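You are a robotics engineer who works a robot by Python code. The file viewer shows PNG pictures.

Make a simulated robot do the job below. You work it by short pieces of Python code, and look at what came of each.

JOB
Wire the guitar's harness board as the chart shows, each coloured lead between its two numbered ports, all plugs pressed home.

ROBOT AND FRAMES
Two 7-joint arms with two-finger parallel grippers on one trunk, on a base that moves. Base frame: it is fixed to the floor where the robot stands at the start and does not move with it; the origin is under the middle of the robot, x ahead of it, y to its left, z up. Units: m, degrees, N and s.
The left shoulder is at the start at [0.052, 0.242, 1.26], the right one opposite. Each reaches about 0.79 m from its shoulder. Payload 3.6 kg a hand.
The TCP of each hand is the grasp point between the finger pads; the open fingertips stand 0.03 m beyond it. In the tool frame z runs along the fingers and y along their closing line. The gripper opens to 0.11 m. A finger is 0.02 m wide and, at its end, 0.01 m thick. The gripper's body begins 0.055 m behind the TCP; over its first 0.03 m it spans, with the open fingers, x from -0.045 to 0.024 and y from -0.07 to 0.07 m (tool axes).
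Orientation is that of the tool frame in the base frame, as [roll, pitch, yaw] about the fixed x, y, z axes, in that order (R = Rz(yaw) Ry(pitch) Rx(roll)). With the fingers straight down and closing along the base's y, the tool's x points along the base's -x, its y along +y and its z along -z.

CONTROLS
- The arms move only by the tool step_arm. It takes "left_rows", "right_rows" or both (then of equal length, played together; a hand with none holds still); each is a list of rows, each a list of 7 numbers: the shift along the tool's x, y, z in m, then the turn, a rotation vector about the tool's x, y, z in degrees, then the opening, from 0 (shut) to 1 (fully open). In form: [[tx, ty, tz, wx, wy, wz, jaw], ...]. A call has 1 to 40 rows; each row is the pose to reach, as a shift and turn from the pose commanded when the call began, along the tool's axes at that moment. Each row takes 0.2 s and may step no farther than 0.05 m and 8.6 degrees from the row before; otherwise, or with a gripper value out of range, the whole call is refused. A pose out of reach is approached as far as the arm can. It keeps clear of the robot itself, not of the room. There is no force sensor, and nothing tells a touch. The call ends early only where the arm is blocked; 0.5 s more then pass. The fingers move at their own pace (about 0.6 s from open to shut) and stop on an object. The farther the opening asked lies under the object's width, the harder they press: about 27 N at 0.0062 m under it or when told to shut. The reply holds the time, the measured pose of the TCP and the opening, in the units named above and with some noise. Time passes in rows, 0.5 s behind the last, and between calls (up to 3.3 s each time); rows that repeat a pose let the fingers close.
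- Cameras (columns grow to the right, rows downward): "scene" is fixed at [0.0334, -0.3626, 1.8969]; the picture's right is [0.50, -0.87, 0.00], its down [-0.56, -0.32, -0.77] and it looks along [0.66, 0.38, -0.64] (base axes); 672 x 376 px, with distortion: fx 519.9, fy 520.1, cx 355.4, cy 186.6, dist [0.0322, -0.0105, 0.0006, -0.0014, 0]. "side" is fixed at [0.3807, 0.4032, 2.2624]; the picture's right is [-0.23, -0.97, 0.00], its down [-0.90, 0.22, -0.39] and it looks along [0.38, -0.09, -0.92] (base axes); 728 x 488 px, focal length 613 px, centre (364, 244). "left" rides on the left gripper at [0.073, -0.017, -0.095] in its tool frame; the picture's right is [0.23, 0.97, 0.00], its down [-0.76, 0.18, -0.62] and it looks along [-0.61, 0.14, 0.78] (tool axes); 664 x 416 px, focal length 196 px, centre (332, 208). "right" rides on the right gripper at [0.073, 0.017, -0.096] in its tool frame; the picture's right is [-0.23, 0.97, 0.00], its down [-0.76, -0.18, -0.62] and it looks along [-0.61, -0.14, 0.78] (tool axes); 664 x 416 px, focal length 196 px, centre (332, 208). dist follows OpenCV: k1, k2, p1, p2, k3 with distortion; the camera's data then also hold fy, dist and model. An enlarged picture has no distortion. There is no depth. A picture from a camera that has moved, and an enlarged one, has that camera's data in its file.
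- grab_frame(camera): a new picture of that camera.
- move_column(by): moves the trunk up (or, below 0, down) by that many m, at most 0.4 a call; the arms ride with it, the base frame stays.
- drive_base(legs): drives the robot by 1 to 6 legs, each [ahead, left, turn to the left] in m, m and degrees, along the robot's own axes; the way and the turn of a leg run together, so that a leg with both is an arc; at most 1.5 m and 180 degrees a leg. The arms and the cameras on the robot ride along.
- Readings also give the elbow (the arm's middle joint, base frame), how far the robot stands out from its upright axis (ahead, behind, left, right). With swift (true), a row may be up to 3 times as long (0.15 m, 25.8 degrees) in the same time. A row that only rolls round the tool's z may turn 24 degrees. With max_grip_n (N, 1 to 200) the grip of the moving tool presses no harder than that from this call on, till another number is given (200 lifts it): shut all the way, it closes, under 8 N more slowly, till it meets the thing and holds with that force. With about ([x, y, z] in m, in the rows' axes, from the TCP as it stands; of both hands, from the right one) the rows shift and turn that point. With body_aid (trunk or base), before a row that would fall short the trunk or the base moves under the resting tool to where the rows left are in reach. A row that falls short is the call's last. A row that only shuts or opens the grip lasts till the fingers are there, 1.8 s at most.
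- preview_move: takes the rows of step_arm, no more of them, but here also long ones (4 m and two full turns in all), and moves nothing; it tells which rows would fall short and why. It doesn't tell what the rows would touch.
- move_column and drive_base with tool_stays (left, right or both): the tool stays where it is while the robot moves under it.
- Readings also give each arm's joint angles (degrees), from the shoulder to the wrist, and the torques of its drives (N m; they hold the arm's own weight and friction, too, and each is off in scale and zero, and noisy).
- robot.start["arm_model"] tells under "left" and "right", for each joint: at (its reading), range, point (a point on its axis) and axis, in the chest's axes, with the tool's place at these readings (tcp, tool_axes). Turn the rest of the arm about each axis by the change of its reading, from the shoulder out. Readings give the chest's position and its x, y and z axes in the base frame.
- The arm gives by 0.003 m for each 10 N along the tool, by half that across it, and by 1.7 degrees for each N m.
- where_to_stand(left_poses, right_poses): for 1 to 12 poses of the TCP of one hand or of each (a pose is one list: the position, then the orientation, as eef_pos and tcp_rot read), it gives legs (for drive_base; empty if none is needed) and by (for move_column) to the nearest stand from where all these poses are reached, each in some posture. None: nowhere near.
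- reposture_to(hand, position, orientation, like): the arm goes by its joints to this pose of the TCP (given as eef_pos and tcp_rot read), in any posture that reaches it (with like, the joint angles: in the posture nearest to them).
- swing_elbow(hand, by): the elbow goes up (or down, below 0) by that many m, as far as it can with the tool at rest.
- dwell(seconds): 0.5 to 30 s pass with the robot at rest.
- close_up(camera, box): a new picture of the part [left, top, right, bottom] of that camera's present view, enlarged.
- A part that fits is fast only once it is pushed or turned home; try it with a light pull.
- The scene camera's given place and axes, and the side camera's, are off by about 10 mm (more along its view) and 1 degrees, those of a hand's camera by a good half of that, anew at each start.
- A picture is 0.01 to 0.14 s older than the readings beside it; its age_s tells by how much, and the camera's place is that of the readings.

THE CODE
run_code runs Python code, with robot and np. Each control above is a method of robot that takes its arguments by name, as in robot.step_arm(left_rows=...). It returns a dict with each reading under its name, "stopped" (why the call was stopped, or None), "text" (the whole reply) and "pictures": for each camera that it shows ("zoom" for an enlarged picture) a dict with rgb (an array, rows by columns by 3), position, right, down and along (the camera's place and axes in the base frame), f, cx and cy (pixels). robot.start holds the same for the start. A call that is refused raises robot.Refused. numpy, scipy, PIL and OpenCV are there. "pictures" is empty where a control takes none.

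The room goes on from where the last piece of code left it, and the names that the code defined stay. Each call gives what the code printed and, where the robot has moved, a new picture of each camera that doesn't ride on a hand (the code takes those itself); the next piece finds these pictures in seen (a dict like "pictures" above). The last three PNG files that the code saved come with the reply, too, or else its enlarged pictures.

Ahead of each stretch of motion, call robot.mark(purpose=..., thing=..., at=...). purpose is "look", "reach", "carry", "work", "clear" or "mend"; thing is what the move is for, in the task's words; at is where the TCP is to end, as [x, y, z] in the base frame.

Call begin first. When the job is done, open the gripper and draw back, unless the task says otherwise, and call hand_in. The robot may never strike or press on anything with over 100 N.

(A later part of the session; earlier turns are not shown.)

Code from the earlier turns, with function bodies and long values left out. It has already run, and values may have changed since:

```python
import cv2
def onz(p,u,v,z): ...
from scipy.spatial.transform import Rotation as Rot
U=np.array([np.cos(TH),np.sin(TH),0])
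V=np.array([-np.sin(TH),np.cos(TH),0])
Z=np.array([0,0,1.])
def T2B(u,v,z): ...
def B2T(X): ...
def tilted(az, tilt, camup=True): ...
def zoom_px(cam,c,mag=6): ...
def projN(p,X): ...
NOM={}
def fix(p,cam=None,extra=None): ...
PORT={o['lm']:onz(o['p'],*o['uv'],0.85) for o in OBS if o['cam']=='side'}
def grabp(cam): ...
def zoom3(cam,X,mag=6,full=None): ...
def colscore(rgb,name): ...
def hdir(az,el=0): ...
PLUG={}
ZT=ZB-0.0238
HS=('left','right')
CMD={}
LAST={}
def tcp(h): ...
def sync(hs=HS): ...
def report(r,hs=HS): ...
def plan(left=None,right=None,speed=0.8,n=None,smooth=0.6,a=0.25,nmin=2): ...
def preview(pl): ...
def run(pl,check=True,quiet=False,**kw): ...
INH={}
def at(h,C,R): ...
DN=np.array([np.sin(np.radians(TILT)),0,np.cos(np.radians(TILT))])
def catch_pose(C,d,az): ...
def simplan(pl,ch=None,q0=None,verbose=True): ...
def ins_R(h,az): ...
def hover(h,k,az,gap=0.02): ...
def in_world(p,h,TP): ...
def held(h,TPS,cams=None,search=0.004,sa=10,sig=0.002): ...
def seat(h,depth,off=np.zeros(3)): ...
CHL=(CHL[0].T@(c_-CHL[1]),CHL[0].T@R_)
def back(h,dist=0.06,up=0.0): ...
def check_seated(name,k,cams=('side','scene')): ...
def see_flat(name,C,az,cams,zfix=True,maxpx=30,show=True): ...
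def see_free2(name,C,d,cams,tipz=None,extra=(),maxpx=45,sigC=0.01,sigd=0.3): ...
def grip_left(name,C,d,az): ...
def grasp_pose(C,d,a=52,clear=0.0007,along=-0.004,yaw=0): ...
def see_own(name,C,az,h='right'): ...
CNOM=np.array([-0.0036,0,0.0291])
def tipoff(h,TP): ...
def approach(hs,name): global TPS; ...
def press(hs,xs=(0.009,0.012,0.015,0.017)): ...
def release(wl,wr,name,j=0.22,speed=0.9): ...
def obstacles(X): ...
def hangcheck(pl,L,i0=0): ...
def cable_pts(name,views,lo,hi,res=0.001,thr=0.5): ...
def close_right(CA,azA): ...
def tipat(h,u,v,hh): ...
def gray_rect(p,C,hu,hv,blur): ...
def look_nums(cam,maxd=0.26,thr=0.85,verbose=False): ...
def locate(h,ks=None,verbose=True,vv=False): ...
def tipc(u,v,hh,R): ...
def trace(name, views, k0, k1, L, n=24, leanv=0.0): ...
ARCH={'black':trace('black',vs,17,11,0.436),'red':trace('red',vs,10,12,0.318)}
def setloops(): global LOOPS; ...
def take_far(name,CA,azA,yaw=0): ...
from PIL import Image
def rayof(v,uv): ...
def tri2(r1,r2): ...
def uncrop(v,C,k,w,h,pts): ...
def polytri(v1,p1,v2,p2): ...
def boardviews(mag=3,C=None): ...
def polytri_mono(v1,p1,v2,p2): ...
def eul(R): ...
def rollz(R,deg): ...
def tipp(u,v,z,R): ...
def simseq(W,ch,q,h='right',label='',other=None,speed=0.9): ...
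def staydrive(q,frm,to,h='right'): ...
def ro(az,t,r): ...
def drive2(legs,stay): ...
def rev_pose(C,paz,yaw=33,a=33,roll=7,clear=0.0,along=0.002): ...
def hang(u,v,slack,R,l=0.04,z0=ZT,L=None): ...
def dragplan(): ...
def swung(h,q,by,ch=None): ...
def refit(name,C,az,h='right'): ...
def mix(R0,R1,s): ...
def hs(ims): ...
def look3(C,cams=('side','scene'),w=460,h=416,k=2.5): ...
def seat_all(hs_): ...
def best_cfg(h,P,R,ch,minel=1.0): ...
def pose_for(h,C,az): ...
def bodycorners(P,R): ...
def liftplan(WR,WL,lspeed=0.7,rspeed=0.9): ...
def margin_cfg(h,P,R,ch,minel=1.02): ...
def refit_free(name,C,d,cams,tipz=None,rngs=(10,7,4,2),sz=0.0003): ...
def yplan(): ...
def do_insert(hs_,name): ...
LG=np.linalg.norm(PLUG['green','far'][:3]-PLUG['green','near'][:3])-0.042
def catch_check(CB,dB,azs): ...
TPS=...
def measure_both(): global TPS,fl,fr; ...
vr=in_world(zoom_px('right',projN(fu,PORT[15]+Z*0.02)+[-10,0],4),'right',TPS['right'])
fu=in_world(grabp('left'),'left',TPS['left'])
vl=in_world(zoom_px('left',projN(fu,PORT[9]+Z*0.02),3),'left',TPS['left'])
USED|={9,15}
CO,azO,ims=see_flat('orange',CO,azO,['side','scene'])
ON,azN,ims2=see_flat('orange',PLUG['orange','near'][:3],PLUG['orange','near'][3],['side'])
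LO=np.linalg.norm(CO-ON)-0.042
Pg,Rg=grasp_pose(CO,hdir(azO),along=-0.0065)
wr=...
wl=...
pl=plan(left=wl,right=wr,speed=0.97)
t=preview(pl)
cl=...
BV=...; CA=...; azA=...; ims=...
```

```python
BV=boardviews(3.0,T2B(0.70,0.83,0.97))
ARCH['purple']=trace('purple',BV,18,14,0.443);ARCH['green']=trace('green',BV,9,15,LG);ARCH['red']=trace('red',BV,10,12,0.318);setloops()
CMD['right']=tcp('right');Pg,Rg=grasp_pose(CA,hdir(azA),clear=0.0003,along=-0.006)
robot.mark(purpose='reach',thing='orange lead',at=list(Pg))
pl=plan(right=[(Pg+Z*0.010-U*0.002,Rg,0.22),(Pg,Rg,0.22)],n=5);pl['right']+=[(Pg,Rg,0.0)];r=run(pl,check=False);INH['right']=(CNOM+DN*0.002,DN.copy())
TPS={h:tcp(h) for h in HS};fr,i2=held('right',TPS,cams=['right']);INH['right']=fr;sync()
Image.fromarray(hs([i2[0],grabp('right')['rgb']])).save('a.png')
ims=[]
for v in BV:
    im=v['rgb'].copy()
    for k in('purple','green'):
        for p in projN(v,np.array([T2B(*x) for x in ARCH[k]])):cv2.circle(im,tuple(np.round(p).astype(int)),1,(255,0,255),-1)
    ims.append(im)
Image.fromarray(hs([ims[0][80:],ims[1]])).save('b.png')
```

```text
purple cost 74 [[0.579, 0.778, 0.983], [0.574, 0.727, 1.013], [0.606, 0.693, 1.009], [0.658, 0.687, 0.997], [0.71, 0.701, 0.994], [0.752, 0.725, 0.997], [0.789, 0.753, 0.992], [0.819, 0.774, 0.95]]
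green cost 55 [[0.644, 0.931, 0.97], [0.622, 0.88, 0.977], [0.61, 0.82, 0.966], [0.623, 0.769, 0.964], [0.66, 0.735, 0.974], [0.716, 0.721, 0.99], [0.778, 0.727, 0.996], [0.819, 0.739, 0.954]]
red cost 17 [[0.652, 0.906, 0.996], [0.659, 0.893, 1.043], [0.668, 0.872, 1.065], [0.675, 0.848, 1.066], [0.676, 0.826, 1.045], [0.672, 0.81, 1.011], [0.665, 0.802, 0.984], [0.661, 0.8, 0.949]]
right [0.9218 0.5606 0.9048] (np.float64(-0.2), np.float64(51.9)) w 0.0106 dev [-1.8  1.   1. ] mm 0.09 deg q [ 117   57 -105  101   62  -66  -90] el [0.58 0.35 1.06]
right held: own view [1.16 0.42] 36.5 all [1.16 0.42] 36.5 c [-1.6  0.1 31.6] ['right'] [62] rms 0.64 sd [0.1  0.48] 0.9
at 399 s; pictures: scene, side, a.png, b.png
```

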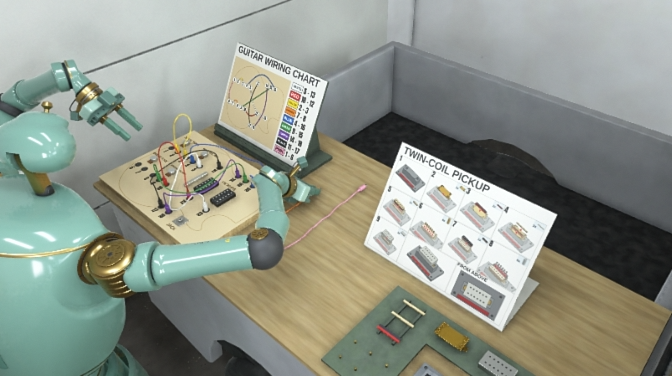

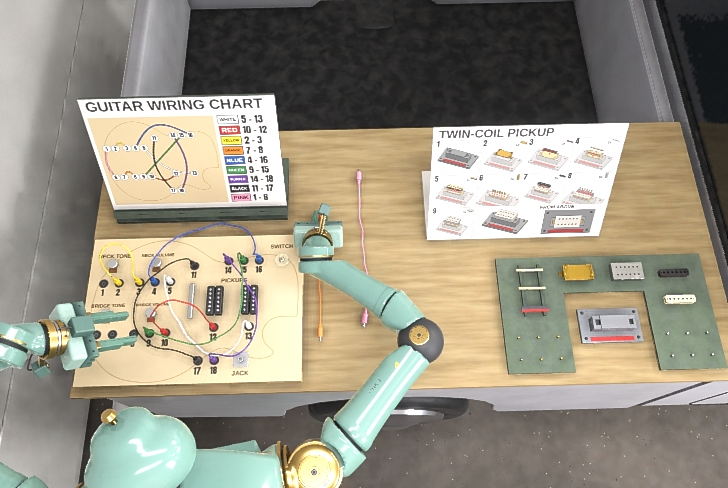

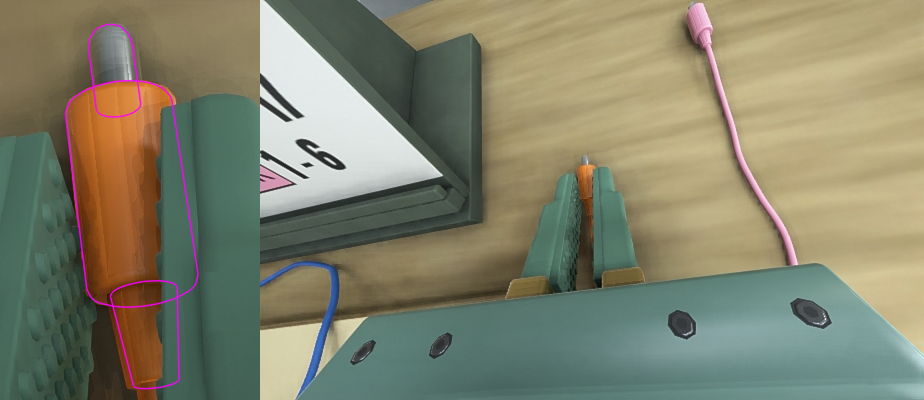

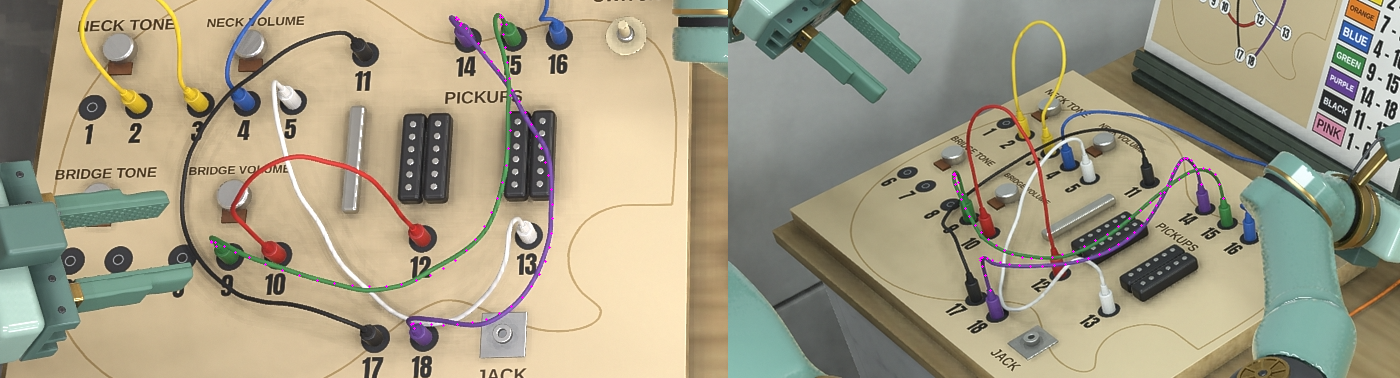

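```python
WR=[at('right',T2B(0.93,0.555,0.97),tilted(2,54)),at('right',T2B(0.86,0.56,1.085),tilted(12,54)),(*hang(0.668,0.556,0.001,tilted(30,50),l=0.027,L=LO),0.,1.9)]
WL=[(T2B(0.575,0.80,1.12),tilted(-62,44,False),0.4),(T2B(0.585,0.645,1.045),tilted(-60,40,False),0.4)]
pl=liftplan(WR,WL,lspeed=0.7,rspeed=0.85);q,b=simplan(pl);hangcheck(pl,0.29);t=preview(pl);print(t)
print(np.round([np.linalg.norm(P+R@INH['right'][0]-ON) for P,R,j in pl['right']],3))
save=dict(CMD);CMD['left']=WL[-1][:2];q0=dict(LAST);q0.update(q);d=-Z-U*0.15;d/=np.linalg.norm(d)
Pc,Rc=catch_pose(T2B(0.652,0.558,ZT+.021),d,-60);simplan(plan(left=[(Pc-Rc[:,2]*0.03,Rc),(Pc,Rc)]),q0=q0);print(B2T(Pc+Rc@NOM['left'][0]));CMD.update(save)
```

```text
rows 17 {'l-wall': (0.083, 'upper', 4), 'l-loops': (0.014, 'finger', 13), 'r arm-table': (0.081, 'wrist', 0), 'r arm-board': (0.063, 'wrist', 0), 'r-chart': (0.053, 'finger', 0), 'r-loops': (0.085, 'body', 0), 'arms': (0.091, 'box', 'body', 16)}
   right [ 157   72  -87  119  132  -98 -116] err 0.0002 margin (13, 1) elbow [0.48 0.29 1.13]
   left [136  -3 -83 104 110 -68  65] err 0.0 margin (20, 2) elbow [0.54 1.04 1.19]
   plug distance [0.53 0.53 0.51 0.5  0.48 0.46 0.43 0.39 0.36 0.32 0.28 0.25 0.22 0.2
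 0.19 0.19 0.19]
lead to right arm [1.   1.   1.   1.   1.   1.   0.43 0.39 0.37 0.35 0.34 0.33 0.32 0.31
 0.3  0.3  0.3 ]
every row is in reach
[0.297 0.295 0.293 0.291 0.288 0.286 0.287 0.287 0.283 0.279 0.277 0.276
 0.277 0.279 0.282 0.283 0.283]
rows 6 {'l-loops': (0.004, 'body', 3), 'arms': (0.075, 'wrist', 'body', 3)}
   left [119 -18 -92  78 107 -63  50] err 0.0002 margin (5, 2) elbow [0.56 0.96 1.09]
[0.5788 0.6655 0.962 ]
at 399 s; pictures: scene, side
```

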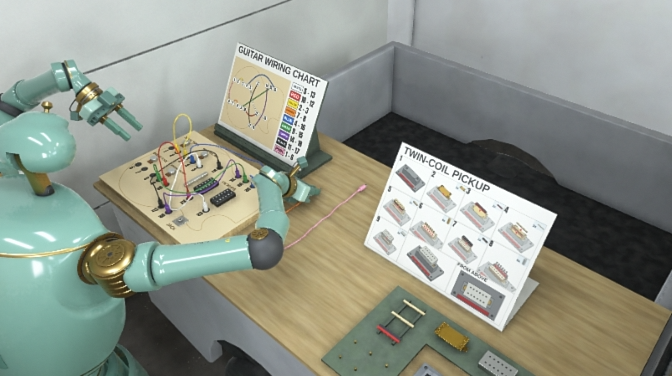

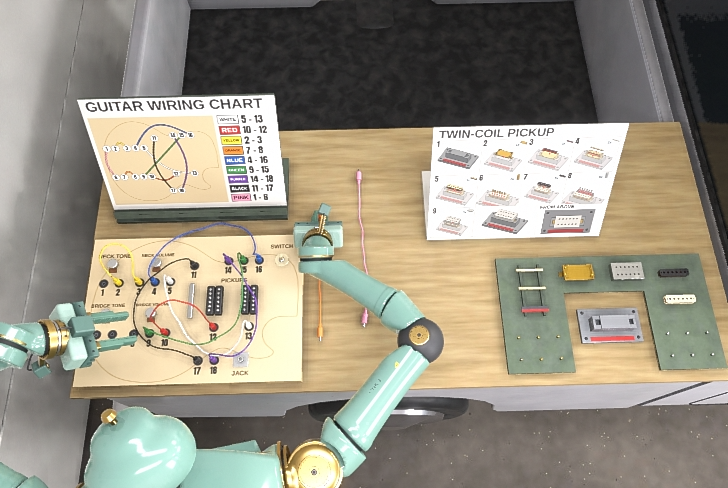

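```python
robot.mark(purpose='carry',thing='orange lead: bring its hanging plug to the left hand',at=list(WR[-1][0]))
r=run(pl)
C=T2B(0.65,0.558,ZT+0.02);pz=zoom3('left',C,3);Image.fromarray(pz['rgb']).save('a.png')
Image.fromarray(hs([fix(zoom3(c,C,6))['rgb'] for c in('side','scene')])).save('b.png')
```

```text
right [0.6995 0.5757 1.1769] (np.float64(29.8), np.float64(50.4)) w 0.0106 dev [-0.6  1.1 -1.5] mm 0.51 deg q [ 152   72  -82  120  132 -100 -115] el [0.48 0.29 1.12]
left [0.5844 0.6436 1.044 ] (np.float64(-59.8), np.float64(40.5)) w 0.0437 dev [-0.6 -1.4 -1. ] mm 0.62 deg q [138  -2 -84 104 110 -66  65] el [0.53 1.04 1.19]
at 406 s; pictures: scene, side, a.png, b.png
```

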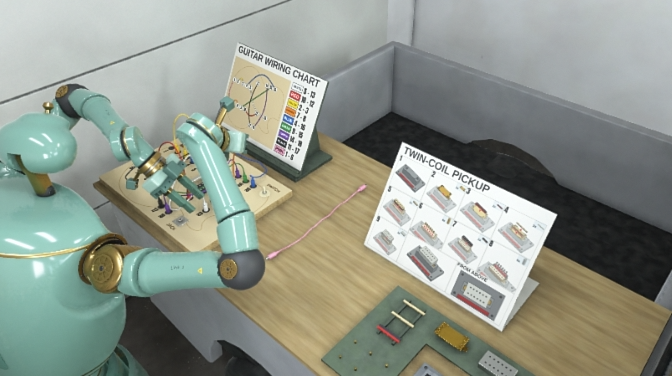

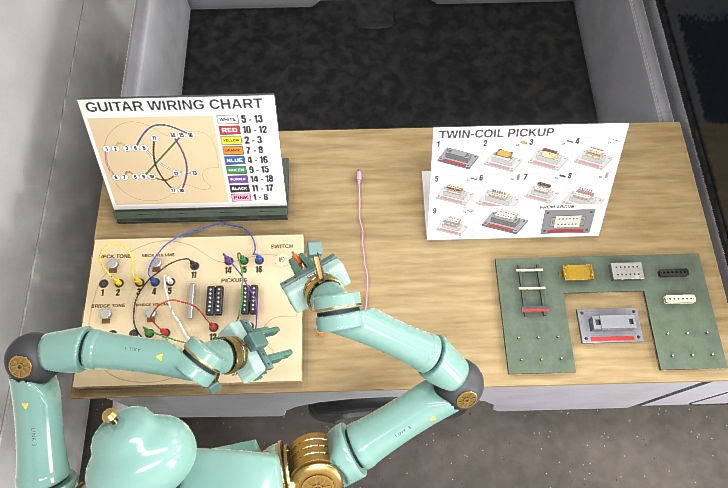

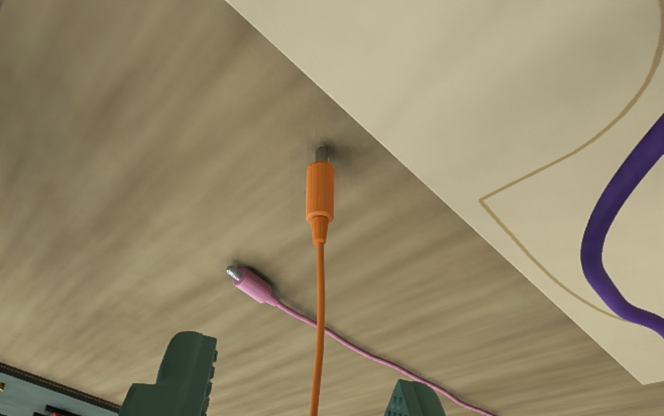

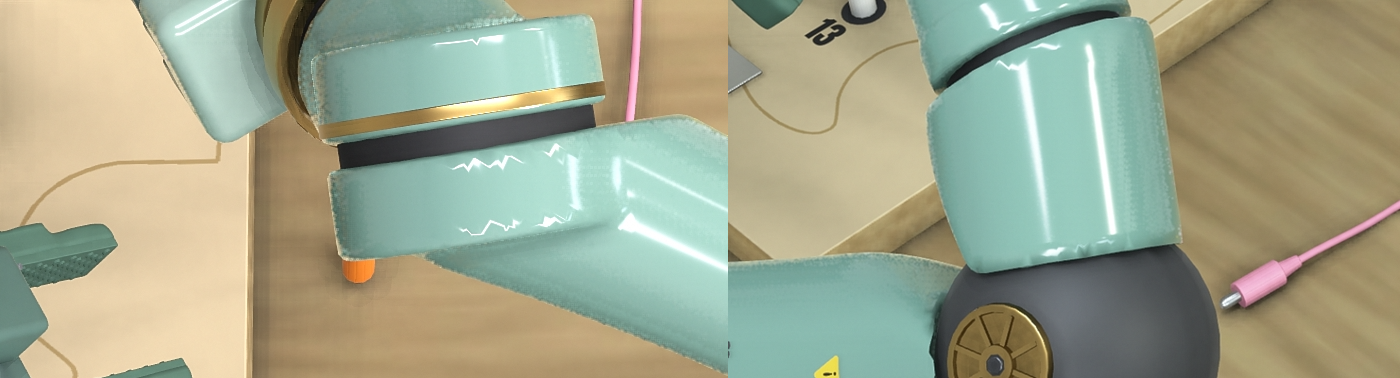

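```python
pz=zoom3('left',C,3);v=fix(pz);m=colscore(v['rgb'],'orange')>0.4;ys,xs=np.nonzero(m);k=ys<ys.min()+6
tip=onz(v,xs[k].mean()+1,ys.min()-13,ZT);print(B2T(tip))
out=[]
for lv in(-0.12,0.12):
    d0=-Z-U*0.2+V*lv;d0/=np.linalg.norm(d0)
    out.append(refit_free('orange',tip-d0*.0205,d0,['left','side'],tipz=ZT,rngs=(10,7,4,2)))
Image.fromarray(hs(out[0][2]+out[1][2])).save('a.png')
catch_check(*out[0][:2],(-60,-52))
```

```text
[0.6412 0.5601 0.8781]
   refit [0.6468 0.5614 0.8974] lean [-20.   -4.6] [48, 49] 0.61 tip h -0.0005
   refit [0.6442 0.56   0.8994] lean [-9.5  1.1] [103, 43] 0.43 tip h 0.0006
-60 [[0.66, 0.579, 0.005], [0.671, 0.567, 0.015], [0.659, 0.59, 0.02]] cam above board [0.586 0.674 0.063] body 0.026
rows 6 {'l-loops': (-0.008, 'ring', 5), 'arms': (0.077, 'wrist', 'finger', 5)}
   left [114 -16 -89  75 118 -63  44] err 0.0 margin (7, 2) elbow [0.57 0.97 1.07]
-52 [[0.657, 0.581, 0.006], [0.67, 0.57, 0.015], [0.622, 0.552, 0.021]] cam above board [0.573 0.661 0.069] body 0.031
rows 6 {'l-loops': (-0.004, 'body', 3), 'arms': (0.073, 'wrist', 'finger', 5)}
   left [119 -17 -92  76 116 -63  55] err 0.0 margin (6, 2) elbow [0.56 0.96 1.09]
at 406 s; pictures: a.png
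```

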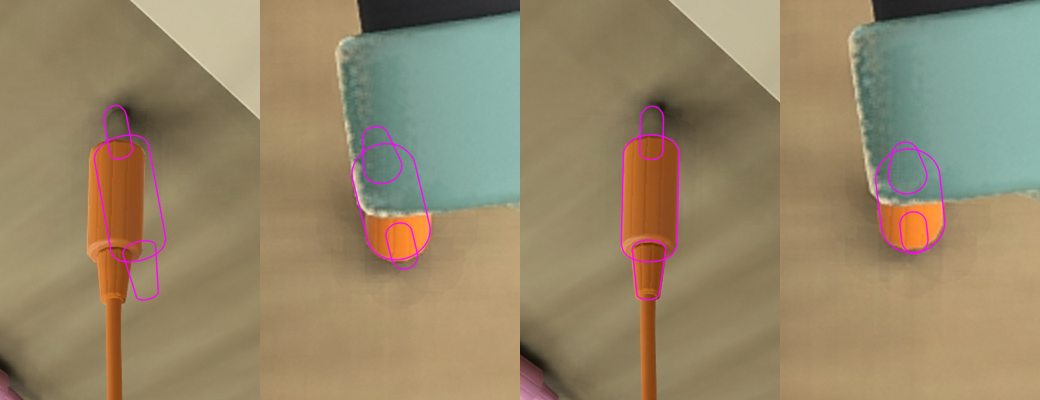

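```python
CB,dB=out[1][:2];AZC=-56
Pc,Rc=catch_pose(CB,dB,AZC);robot.mark(purpose='reach',thing='orange lead, hanging plug',at=list(Pc))
pl=plan(left=[(Pc-Rc[:,2]*0.028-hdir(np.radians(AZC))*0.006,Rc,0.34)],nmin=4);q,b=simplan(pl);r=run(pl)
if r:
    C2,d2,ims=refit_free('orange',CB,dB,['left','side'],tipz=ZT,rngs=(14,10,7,4,2));Image.fromarray(hs(ims+[grabp('left')['rgb']])).save('a.png')
    catch_check(C2,d2,(AZC,))
```

```text
rows 5 {'l-loops': (0.0, 'body', 3), 'arms': (0.072, 'wrist', 'body', 3)}
   left [126 -15 -92  85 111 -64  58] err 0.0 margin (8, 2) elbow [0.56 0.97 1.12]
left [0.6277 0.5924 0.9479] (np.float64(-66.8), np.float64(32.7)) w 0.0377 dev [-1.  -0.8  2.1] mm 0.36 deg q [126 -15 -92  86 111 -65  59] el [0.56 0.98 1.12]
   refit [0.6472 0.5572 0.8986] lean [-14.8   7.7] [108, 16] 0.53 tip h 0.0003
-56 [[0.661, 0.578, 0.012], [0.622, 0.551, 0.019], [0.672, 0.564, 0.02]] cam above board [0.576 0.65  0.082] body 0.052
rows 2 {'l-loops': (0.018, 'body', 0), 'arms': (0.048, 'wrist', 'finger', 1)}
   left [114 -22 -83  70 111 -83  57] err 0.0252 margin (1, 2) elbow [0.56 0.94 1.07]
at 407 s; pictures: scene, side, a.png
```

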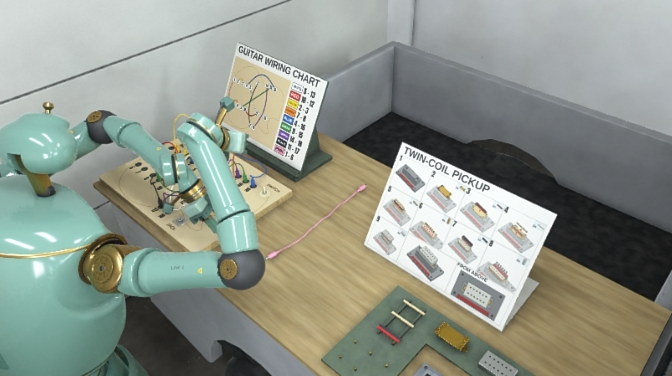

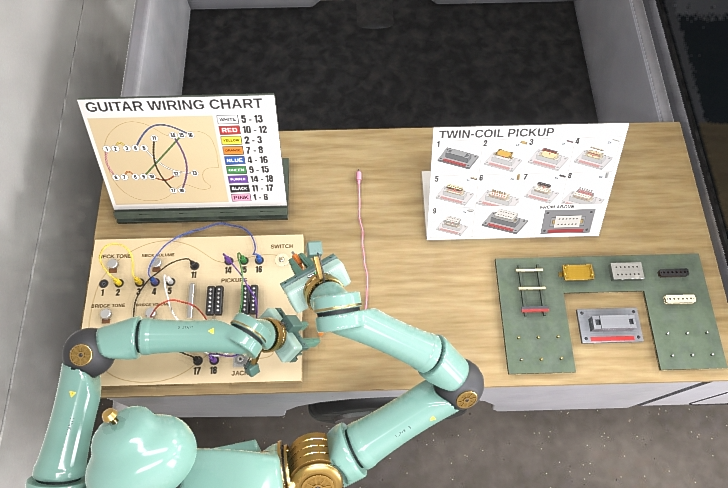

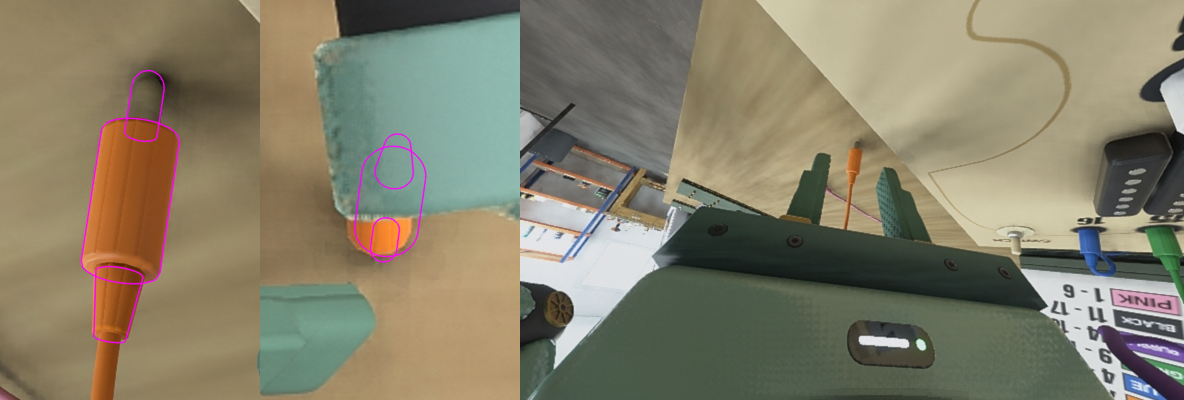

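```python
CB2,dB2,ims=see_free2('orange',CB,dB,['left'],tipz=ZT,maxpx=30,sigd=0.01)
print(np.round(B2T(CB2-CB)*1000,1))
if np.linalg.norm(CB2-CB)<0.005:
    CBg=(CB2+CB)/2;lat=CMD['left'][1][:,1];CBg+=lat*(lat@(CB2-CBg))
    Pc,Rc=catch_pose(CBg,dB,AZC);t=preview(plan(left=[(Pc,Rc,0.26)],n=4));print(t)
    if 'would' not in t:
        r=grip_left('orange',CBg,dB,AZC)
        TPS={h:tcp(h) for h in HS};fl,i1=held('left',TPS,cams=['left'])
        Image.fromarray(hs(ims+i1[:1]+[grabp('left')['rgb']])).save('a.png')
```

```text
orange free [0.6469 0.5576 0.8988] lean u,v [-9.7  1.7] grow 0.0 [83] 0.27
   refined [0.6471 0.5573 0.8986] lean [-9.9  1.9] [104] 0.37 sd [0.1 0.3 0.2] [0.4 0.4]
[ 2.9 -2.7 -0.8]
every row is in reach
left [0.6389 0.5742 0.9221] (np.float64(-66.8), np.float64(32.5)) w 0.0105 dev [-0.8  1.   0.3] mm 0.21 deg q [123 -19 -94  80 109 -64  56] el [0.56 0.96 1.1 ]
left held: own view [-0.81  0.88] 39.5 all [-0.81  0.88] 39.5 c [-2.1 -0.  28. ] ['left'] [60] rms 0.52 sd [0.14 0.57] 1.2
at 409 s; pictures: scene, side, a.png
```

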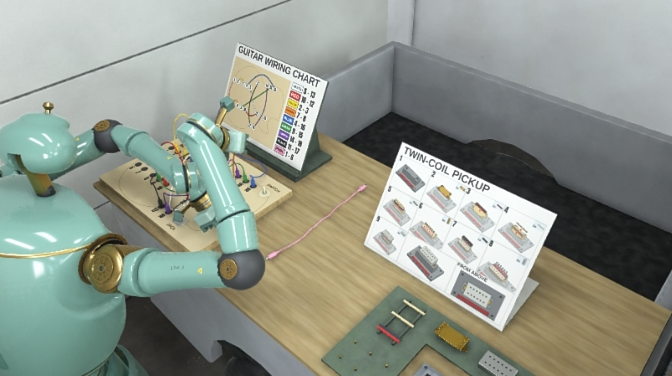

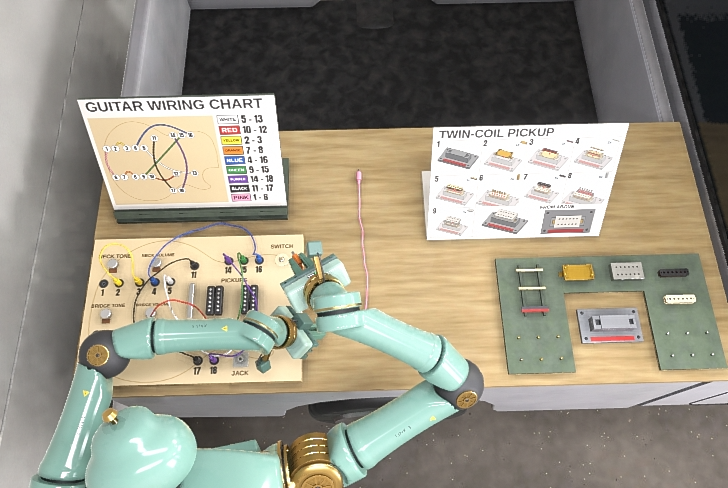

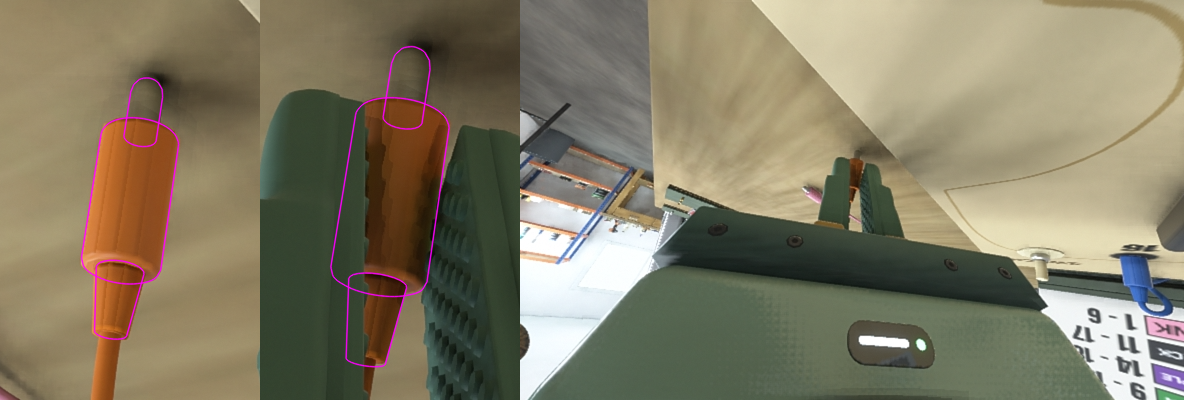

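```python
INH['left']=(fl[0],np.array([np.sin(np.radians(38.5)),0,np.cos(np.radians(38.5))]));sync()
def plan_sync(WL,WR,slow=None,speed=0.95):
    def seg(P0,R0,W):
        o=[]
        for w in W:o.append(max(np.linalg.norm(w[0]-P0)/0.05,np.degrees(Rot.from_matrix(R0.T@w[1]).magnitude())/8.6,1e-2));P0,R0=w[0],w[1]
        return np.array(o)
    a,b=seg(*CMD['left'],WL),seg(*CMD['right'],WR);m=np.maximum(a,b)*np.array(slow or [1]*len(a))
    return plan(left=[(w[0],w[1],w[2] if len(w)>2 else None,k) for w,k in zip(WL,m/a)],right=[(w[0],w[1],w[2] if len(w)>2 else None,k) for w,k in zip(WR,m/b)],speed=speed)
WL=[at('left',T2B(0.625,0.575,0.985),tilted(-60,40,False)),at('left',T2B(0.61,0.66,1.075),tilted(-64,44,False)),at('left',T2B(0.605,0.84,1.105),tilted(-68,44,False)),at('left',T2B(0.635,1.0,1.08),tilted(-78,40,False)),hover('left',7,-85)]
WR=[at('right',T2B(0.755,0.555,1.15),rollz(tilted(42,54),50)),at('right',T2B(0.755,0.565,1.14),rollz(tilted(56,54),115)),at('right',T2B(0.71,0.69,1.135),rollz(tilted(56,50),175)),at('right',T2B(0.665,0.86,1.125),tilted(32,44,False)),at('right',T2B(0.648,0.957,1.035),ins_R('right',12))]
pl=plan_sync(WL,WR,slow=[1,1,1,1,1.3]);q,b=simplan(pl);t=preview(pl);print(t)
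save=dict(CMD);CMD['right']=WR[-1][:2];q0=dict(LAST);q0.update(q);q0['left_joint angles']=np.array([110,70,-70,105,156,-100,-15.]);simplan(plan(right=[at('right',PORT[8]+Z*0.011,ins_R('right',12))]),q0=q0);CMD.update(save)
```

```text
rows 37 {'l-wall': (0.055, 'upper', 33), 'l-loops': (0.01, 'ring', 0), 'r-loops': (0.026, 'finger', 30), 'arms': (0.075, 'box', 'finger', 36)}
   left [102  58 -68 107 148 -96 -15] err 0.0002 margin (4, 2) elbow [0.41 1.31 1.02]
   right [ 168   -7 -110   96  134  -77  114] err 0.0002 margin (1, 1) elbow [0.5  0.65 1.29]
   plug distance [0.27 0.27 0.26 0.26 0.25 0.24 0.23 0.23 0.22 0.21 0.2  0.2  0.19 0.19
 0.18 0.18 0.18 0.18 0.18 0.18 0.18 0.18 0.18 0.18 0.18 0.17 0.16 0.15
 0.14 0.13 0.12 0.12 0.12 0.12 0.12 0.12 0.12]
right hand would fall short: row 29, 30, 31, 32, 33, 34, 35, 36, 37 (row 29: joint 6, 7 at its end (1 is at the shoulder); short by 0.005 m and 44.0 degrees; the last pose is in reach with the trunk moved by -0.1 m; with body_aid the robot looks for a place from which the rows are in reach)
rows 5 {'r-loops': (-0.015, 'finger', 4), 'arms': (0.077, 'finger', 'body', 4)}
   right [ 160  -18 -119   99  118  -64  126] err 0.0 margin (3, 1) elbow [0.51 0.71 1.25]
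at 409 s; pictures: scene, side
```

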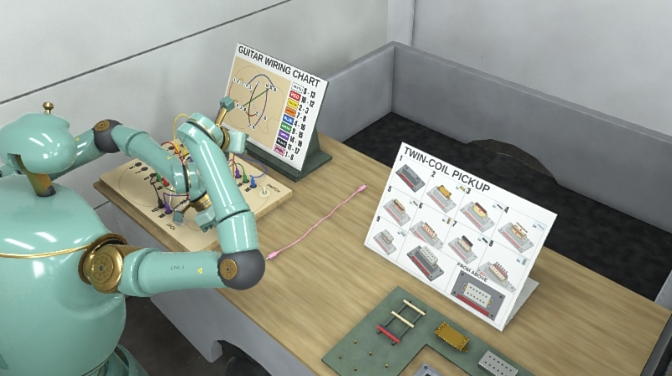

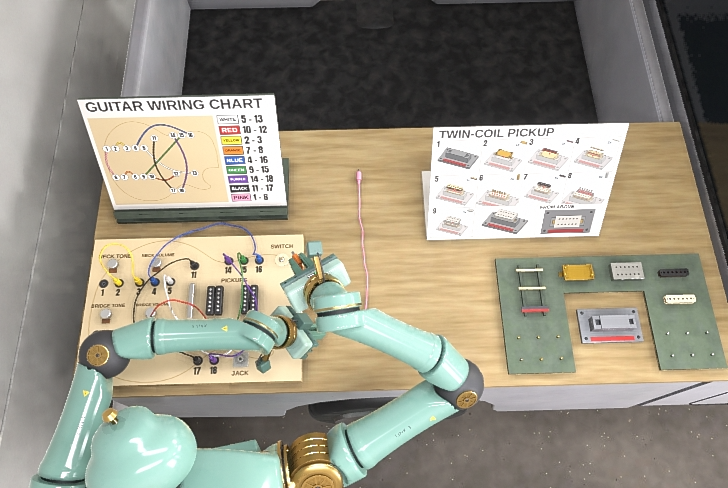

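```python
VAR={
'a':[at('right',T2B(0.775,0.555,1.135),rollz(tilted(42,54),50)),at('right',T2B(0.78,0.58,1.12),rollz(tilted(58,54),115)),at('right',T2B(0.765,0.71,1.115),rollz(tilted(62,52),175)),at('right',T2B(0.72,0.89,1.115),tilted(42,48,False)),at('right',T2B(0.655,0.96,1.03),tilted(22,40,False))],
'b':[at('right',T2B(0.775,0.555,1.135),rollz(tilted(45,56),50)),at('right',T2B(0.78,0.58,1.12),rollz(tilted(62,58),115)),at('right',T2B(0.765,0.71,1.115),rollz(tilted(68,58),175)),at('right',T2B(0.72,0.89,1.11),tilted(50,54,False)),at('right',T2B(0.66,0.96,1.03),tilted(28,42,False))]}
for k,WR in VAR.items():
    pl=plan_sync(WL,WR,slow=[1,1,1,1,1.3]);print(k);q,b=simplan(pl);t=preview(pl);print(t)
    CMD['right']=WR[-1][:2];q0=dict(LAST);q0.update(q);q0['left_joint angles']=np.array([110,70,-70,105,156,-100,-15.]);p2=plan(right=[at('right',PORT[8]+Z*0.011,ins_R('right',16))]);simplan(p2,q0=q0);CMD.update(save)
    print(preview({'right':pl['right']+p2['right']}))
```

```text
a
rows 37 {'l-wall': (0.055, 'upper', 33), 'l-loops': (0.01, 'ring', 0), 'r-loops': (0.024, 'finger', 30), 'arms': (0.074, 'box', 'finger', 35)}
   left [102  58 -68 107 148 -96 -15] err 0.0002 margin (4, 2) elbow [0.41 1.31 1.02]
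   right [ 169   -4 -113  102  125  -65  107] err 0.0001 margin (1, 1) elbow [0.5  0.64 1.3 ]
   plug distance [0.27 0.27 0.26 0.26 0.25 0.24 0.23 0.22 0.22 0.21 0.21 0.2  0.2  0.19
 0.19 0.19 0.19 0.19 0.19 0.2  0.2  0.2  0.2  0.2  0.19 0.18 0.16 0.15
 0.14 0.12 0.11 0.11 0.11 0.11 0.11 0.11 0.11]
right hand would fall short: row 32, 33, 34, 35, 36, 37 (row 32: joint 6, 7 at its end (1 is at the shoulder); short by 0.003 m and 48.0 degrees; the last pose is in reach with the trunk moved by -0.1 m; with body_aid the robot looks for a place from which the rows are in reach)
rows 4 {'r-loops': (-0.015, 'finger', 3), 'arms': (0.082, 'finger', 'body', 3)}
   right [ 162  -18 -121  101  117  -57  121] err 0.0 margin (2, 1) elbow [0.5  0.71 1.26]
right hand would fall short: row 15, 16, 17, 18, 19, 20, 21 (row 15: the arm would meet the other arm; short by 0.028 m and 4.0 degrees; the last pose is in reach with the trunk moved by 0.1 m; with body_aid the robot looks for a place from which the rows are in reach)
b
rows 37 {'l-wall': (0.055, 'upper', 33), 'l-loops': (0.01, 'ring', 0), 'r-loops': (0.021, 'finger', 30), 'arms': (0.076, 'box', 'finger', 36)}
   left [102  58 -68 107 148 -96 -15] err 0.0002 margin (4, 2) elbow [0.41 1.31 1.02]
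   right [ 169   -2 -114  106  118  -59  103] err 0.0002 margin (1, 1) elbow [0.5  0.62 1.3 ]
   plug distance [0.27 0.27 0.26 0.26 0.25 0.24 0.23 0.22 0.22 0.21 0.21 0.2  0.19 0.19
 0.19 0.19 0.19 0.19 0.19 0.2  0.2  0.2  0.2  0.2  0.19 0.18 0.16 0.15
 0.13 0.12 0.11 0.11 0.11 0.11 0.11 0.11 0.11]
right hand would fall short: row 34, 35, 36, 37 (row 34: joint 6, 7 at its end (1 is at the shoulder); short by 0.002 m and 49.0 degrees; the last pose is in reach with the trunk moved by -0.1 m; with body_aid the robot looks for a place from which the rows are in reach)
rows 4 {'r-loops': (-0.015, 'finger', 3), 'arms': (0.082, 'finger', 'body', 3)}
   right [ 164  -19 -121  101  118  -55  120] err 0.0 margin (1, 1) elbow [0.5  0.71 1.26]
right hand would fall short: row 14, 15, 16, 17, 18, 19, 20, 21 (row 14: the arm would meet the other arm; short by 0.044 m and 5.0 degrees; the last pose is in reach with the trunk moved by 0.1 m; with body_aid the robot looks for a place from which the rows are in reach)
at 409 s; pictures: scene, side
```

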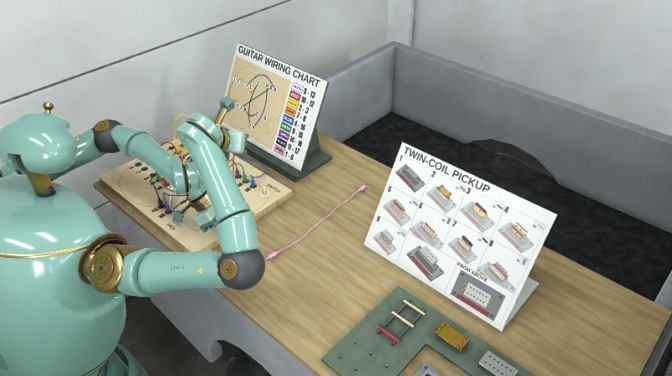

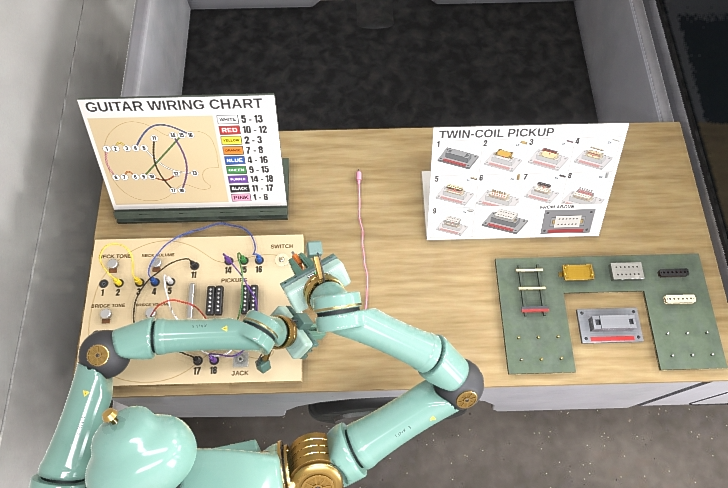

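```python
WL=[at('left',T2B(0.625,0.575,0.985),tilted(-60,40,False)),at('left',T2B(0.605,0.66,1.06),tilted(-64,42,False)),at('left',T2B(0.595,0.83,1.07),tilted(-70,42,False)),at('left',T2B(0.63,1.01,1.045),tilted(-80,40,False)),hover('left',7,-85)]
VAR={}
for nm,(az,t,z) in{'a':(25,40,1.02),'b':(35,42,1.02),'c':(45,44,1.03)}.items():
    VAR[nm]=[at('right',T2B(0.775,0.555,1.12),rollz(tilted(42,54),50)),at('right',T2B(0.785,0.59,1.085),rollz(tilted(56,52),115)),at('right',T2B(0.765,0.73,1.055),rollz(tilted(58,46),175)),at('right',T2B(0.735,0.90,1.055),tilted(az+15,t+3,False)),at('right',T2B(0.675,0.962,z),tilted(az,t,False))]
for k,WR in VAR.items():
    pl=plan_sync(WL,WR,slow=[1,1,1,1,1.3]);print(k);q,b=simplan(pl);t=preview(pl);print(t)
    # then on to the port, with the left drawn back
    CMD['right']=WR[-1][:2];CMD['left']=WL[-1][:2];p2=plan(left=[(T2B(0.635,1.13,1.01),tilted(-80,40,False))],right=[at('right',PORT[8]+Z*0.011,ins_R('right',20))],n=4);CMD.update(save)
    print(preview({h:pl[h][1::2]+p2[h] for h in HS}))
```

```text
a
rows 36 {'l-wall': (0.054, 'upper', 30), 'l-loops': (0.01, 'ring', 0), 'r-loops': (0.015, 'finger', 29), 'arms': (0.073, 'finger', 'finger', 35)}
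   left [103  58 -69 107 148 -95 -16] err 0.0002 margin (4, 2) elbow [0.41 1.31 1.03]
   right [ 165   -3 -114  102  120  -63  103] err 0.0001 margin (5, 1) elbow [0.52 0.63 1.29]
   plug distance [0.27 0.27 0.26 0.26 0.25 0.24 0.23 0.22 0.21 0.2  0.2  0.19 0.19 0.19
 0.19 0.19 0.19 0.19 0.19 0.19 0.19 0.2  0.2  0.2  0.19 0.18 0.17 0.16
 0.14 0.12 0.11 0.11 0.1  0.1  0.1  0.1 ]
right hand would fall short: row 32, 33, 34, 35, 36 (row 32: joint 6, 7 at its end (1 is at the shoulder); short by 0.003 m and 54.0 degrees; the last pose is in reach with the trunk moved by -0.1 m; with body_aid the robot looks for a place from which the rows are in reach)
right hand would fall short: row 16, 17, 18, 19, 20, 21, 22 (row 16: joint 6, 7 at its end (1 is at the shoulder); short by 0.006 m and 55.0 degrees; the last pose is in reach with the trunk moved by 0.1 m; with body_aid the robot looks for a place from which the rows are in reach)
b
rows 36 {'l-wall': (0.054, 'upper', 30), 'l-loops': (0.01, 'ring', 0), 'r-loops': (0.011, 'finger', 29), 'arms': (0.074, 'finger', 'finger', 33)}
   left [103  58 -69 107 148 -95 -16] err 0.0002 margin (4, 2) elbow [0.41 1.31 1.03]
   right [ 163    2 -113  106  112  -57   96] err 0.0001 margin (7, 1) elbow [0.53 0.6  1.28]
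   plug distance [0.27 0.27 0.26 0.26 0.25 0.24 0.23 0.22 0.21 0.2  0.2  0.19 0.19 0.19
 0.19 0.19 0.19 0.19 0.19 0.19 0.19 0.2  0.2  0.2  0.19 0.18 0.17 0.16
 0.14 0.12 0.11 0.11 0.1  0.1  0.1  0.1 ]
every row is in reach
right hand would fall short: row 20, 21, 22 (row 20: joint 6, 7 at its end (1 is at the shoulder); short by 0.006 m and 51.0 degrees; the last pose is in reach with the trunk moved by 0.1 m; with body_aid the robot looks for a place from which the rows are in reach)
c
rows 36 {'l-wall': (0.054, 'upper', 30), 'l-loops': (0.01, 'ring', 0), 'r-loops': (0.011, 'finger', 29), 'arms': (0.076, 'wrist', 'body', 0)}
   left [103  58 -69 107 148 -95 -16] err 0.0002 margin (4, 2) elbow [0.41 1.31 1.03]
   right [ 160    8 -112  109  107  -51   86] err 0.0001 margin (10, 1) elbow [0.55 0.58 1.27]
   plug distance [0.27 0.27 0.26 0.26 0.25 0.24 0.23 0.22 0.21 0.2  0.2  0.19 0.19 0.19
 0.19 0.19 0.19 0.19 0.19 0.19 0.19 0.2  0.2  0.2  0.19 0.18 0.17 0.16
 0.14 0.13 0.11 0.11 0.11 0.11 0.11 0.11]
every row is in reach
right hand would fall short: row 21, 22 (row 21: joint 6, 7 at its end (1 is at the shoulder); short by 0.006 m and 48.0 degrees; the last pose is in reach with the trunk moved by 0.1 m; with body_aid the robot looks for a place from which the rows are in reach)
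at 409 s; pictures: scene, side
```

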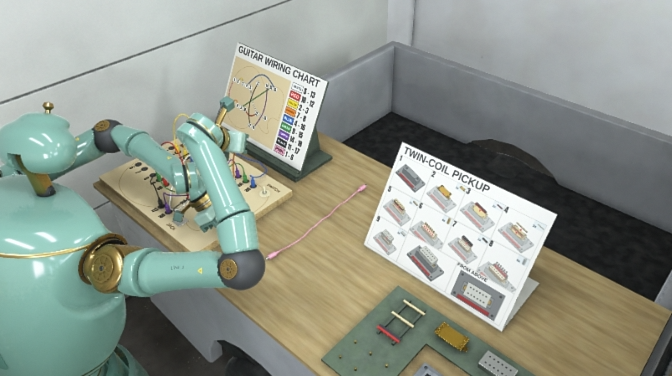

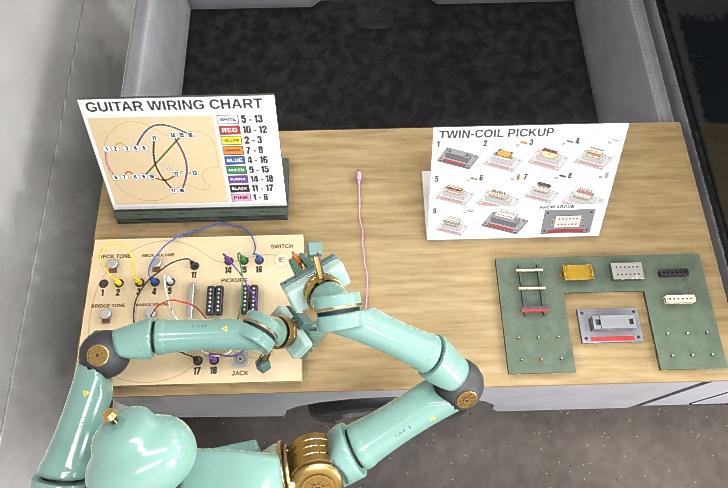

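```python
def ps(P,R):return list(map(float,P))+[float(x) for x in eul(R)]
r8=[ps(*pose_for('right',PORT[8]+Z*z,15)) for z in(0.005,0.13)];l7=[ps(*pose_for('left',PORT[7]+Z*0.005,-85))]
r6=[ps(*pose_for('right',PORT[6]+Z*z,15)) for z in(0.005,0.13)];l1=[ps(*pose_for('left',PORT[1]+Z*0.005,-80))]
pk=[ps(*grasp_pose(PLUG['pink','far'][:3],U))];ct=[ps(*catch_pose(T2B(0.645,0.565,ZT+.021),-Z,-62))]
for nm,L_,R_ in[('8',l7,r8),('8 low',l7,r8[:1]),('6',l1,r6),('8+6',l7+l1,r8+r6),('8+pick+catch',l7+ct,r8+pk),('all',l7+l1+ct,r8+r6+pk)]:
    print(nm,robot.where_to_stand(left_poses=L_,right_poses=R_)['text'].replace('\n',' '))
for az in(10,20,30,40,50):
    print(az,[robot.where_to_stand(right_poses=[ps(*pose_for('right',PORT[k]+Z*0.005,az))])['text'].replace('\n',' ') for k in(8,6)])
print(robot.start['chest position'],robot.start['chest axes'],robot.start['trunk travel left (down, up)'],CHL)
```

```text
8 legs: [[0.075, 0.0, 0.0]] by: 0.2
8 low legs: [] by: 0.1
6 legs: [[0.075, 0.15, 0.0], [0.0, 0.0, -15.0]] by: 0.2
8+6 legs: [[0.075, 0.15, 0.0], [0.0, 0.0, -15.0]] by: 0.2
8+pick+catch legs: [[0.075, -0.075, 0.0], [0.0, 0.0, 15.0]] by: 0.2
all legs: None by: None
10 ['legs: [] by: 0.1', 'legs: [[0.0, 0.075, 0.0]] by: 0.1']
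20 ['legs: [] by: 0.1', 'legs: [[0.0, 0.075, 0.0]] by: 0.1']
30 ['legs: [] by: 0.1', 'legs: [[0.075, 0.0, 0.0]] by: 0.1']
40 ['legs: [] by: 0.1', 'legs: [] by: 0.1']
50 ['legs: [] by: 0.1', 'legs: [] by: 0.1']
[0.0322, -0.0003, 1.2612] [[0.996, 0.0, -0.0891], [0.0, 1.0, -0.0001], [0.0891, 0.0001, 0.996]] [-0.375, 0.388] (array([ 0.1147, -0.0003,  1.0418]), array([[ 0.9515, -0.0018,  0.3076],
       [ 0.0017,  1.    ,  0.0009],
       [-0.3076, -0.0003,  0.9515]]))
at 409 s; pictures: scene, side
```

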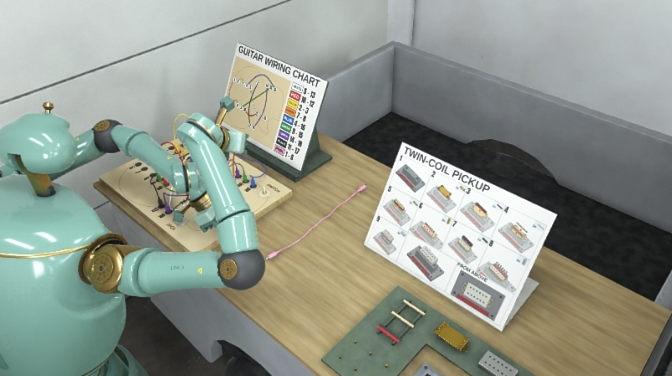

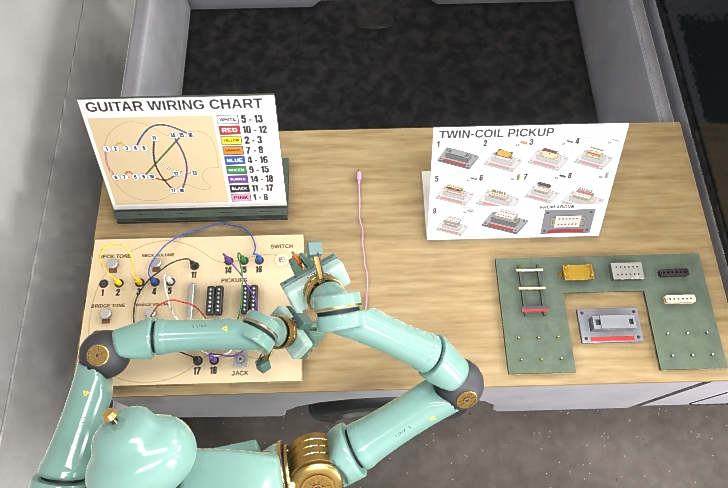

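```python
robot.mark(purpose='carry',thing='orange lead to ports 7 and 8',at=list(hover('left',7,-85)[0]))
r=robot.move_column(by=0.1);CMD.clear();report(r);sync();print(r.get('stopped'),LAST['chest position'],LAST['chest axes'],LAST['trunk travel left (down, up)'])
save=dict(CMD)
WL=[at('left',T2B(0.625,0.61,1.06),tilted(-60,40,False)),at('left',T2B(0.605,0.72,1.08),tilted(-64,42,False)),at('left',T2B(0.595,0.87,1.075),tilted(-72,42,False)),at('left',T2B(0.63,1.01,1.045),tilted(-80,40,False)),hover('left',7,-85)]
VAR={}
for nm,(az,t,z) in{'a':(15,38,1.03),'b':(25,40,1.03)}.items():
    VAR[nm]=[at('right',T2B(0.765,0.56,1.19),rollz(tilted(42,54),50)),at('right',T2B(0.77,0.62,1.13),rollz(tilted(56,52),115)),at('right',T2B(0.75,0.75,1.095),rollz(tilted(52,46),175)),at('right',T2B(0.71,0.90,1.10),tilted(az+14,t+3,False)),at('right',T2B(0.658,0.96,z),tilted(az,t,False))]
for k,WR in VAR.items():
    pl=plan_sync(WL,WR,slow=[1,1,1,1,1.3]);print(k);q,b=simplan(pl);t=preview(pl);print(t)
    CMD['right']=WR[-1][:2];CMD['left']=WL[-1][:2];p2=plan(left=[(T2B(0.635,1.13,1.01),tilted(-80,40,False))],right=[at('right',PORT[8]+Z*0.003,ins_R('right',14))],n=4);CMD.update(save)
    print(preview({h:pl[h][1::2]+p2[h] for h in HS}))
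```

```text
left [0.642  0.5739 1.018 ] (np.float64(-67.0), np.float64(32.7)) w 0.0105  q [103 -20 -84  71 103 -76  50] el [0.52 0.95 1.15]
right [0.7014 0.5743 1.2762] (np.float64(29.9), np.float64(50.1)) w 0.0106  q [ 115   64  -52  114  127 -111 -112] el [0.5  0.31 1.19]
None [0.4054, 0.7171, 1.1425] [[0.9809, -0.0366, -0.1912], [0.0374, 0.9993, 0.0004], [0.1911, -0.0075, 0.9815]] [-0.254, 0.509]
a
rows 36 {'l-wall': (0.07, 'upper', 28), 'l-loops': (0.047, 'cam', 2), 'r-loops': (0.026, 'finger', 29), 'arms': (0.072, 'box', 'finger', 35)}
   left [ 79  52 -65  98 136 -91 -28] err 0.0001 margin (3, 2) elbow [0.38 1.29 1.07]
   right [123  -3 -98  98 103 -99 129] err 0.0002 margin (20, 2) elbow [0.58 0.64 1.25]
   plug distance [0.27 0.27 0.26 0.26 0.25 0.24 0.22 0.21 0.2  0.2  0.19 0.19 0.19 0.19
 0.19 0.2  0.2  0.2  0.2  0.2  0.2  0.2  0.2  0.2  0.19 0.18 0.17 0.15
 0.14 0.13 0.12 0.11 0.11 0.11 0.11 0.11]
right hand would fall short: row 29, 30, 31, 32, 33, 34, 35, 36 (row 29: joint 6, 7 at its end (1 is at the shoulder); short by 0.008 m and 75.0 degrees; the last pose is in reach with the trunk moved by -0.1 m; with body_aid the robot looks for a place from which the rows are in reach)
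right hand would fall short: row 15, 16, 17, 18, 19, 20, 21, 22 (row 15: joint 6, 7 at its end (1 is at the shoulder); short by 0.012 m and 64.0 degrees; the last pose is in reach with the trunk moved by 0.05 m; with body_aid the robot looks for a place from which the rows are in reach)
b
rows 36 {'l-wall': (0.07, 'upper', 28), 'l-loops': (0.047, 'cam', 2), 'r-loops': (0.024, 'finger', 29), 'arms': (0.075, 'box', 'finger', 35)}
   left [ 79  52 -65  98 136 -91 -28] err 0.0001 margin (3, 2) elbow [0.38 1.29 1.07]
   right [119   2 -95 104  95 -96 120] err 0.0002 margin (25, 2) elbow [0.6  0.62 1.23]
   plug distance [0.27 0.27 0.26 0.26 0.25 0.24 0.22 0.21 0.2  0.2  0.19 0.19 0.19 0.19
 0.19 0.2  0.2  0.2  0.2  0.2  0.2  0.2  0.2  0.2  0.19 0.18 0.17 0.15
 0.14 0.13 0.12 0.11 0.11 0.11 0.11 0.11]
right hand would fall short: row 32, 33, 34, 35, 36 (row 32: joint 7 at its end (1 is at the shoulder); short by 0.003 m and 74.0 degrees; the last pose is in reach with the trunk moved by -0.15 m; with body_aid the robot looks for a place from which the rows are in reach)
right hand would fall short: row 16, 17, 18, 19, 20, 21, 22 (row 16: joint 7 at its end (1 is at the shoulder); short by 0.008 m and 76.0 degrees; the last pose is in reach with the trunk moved by 0.05 m; with body_aid the robot looks for a place from which the rows are in reach)
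at 411 s; pictures: scene, side
```

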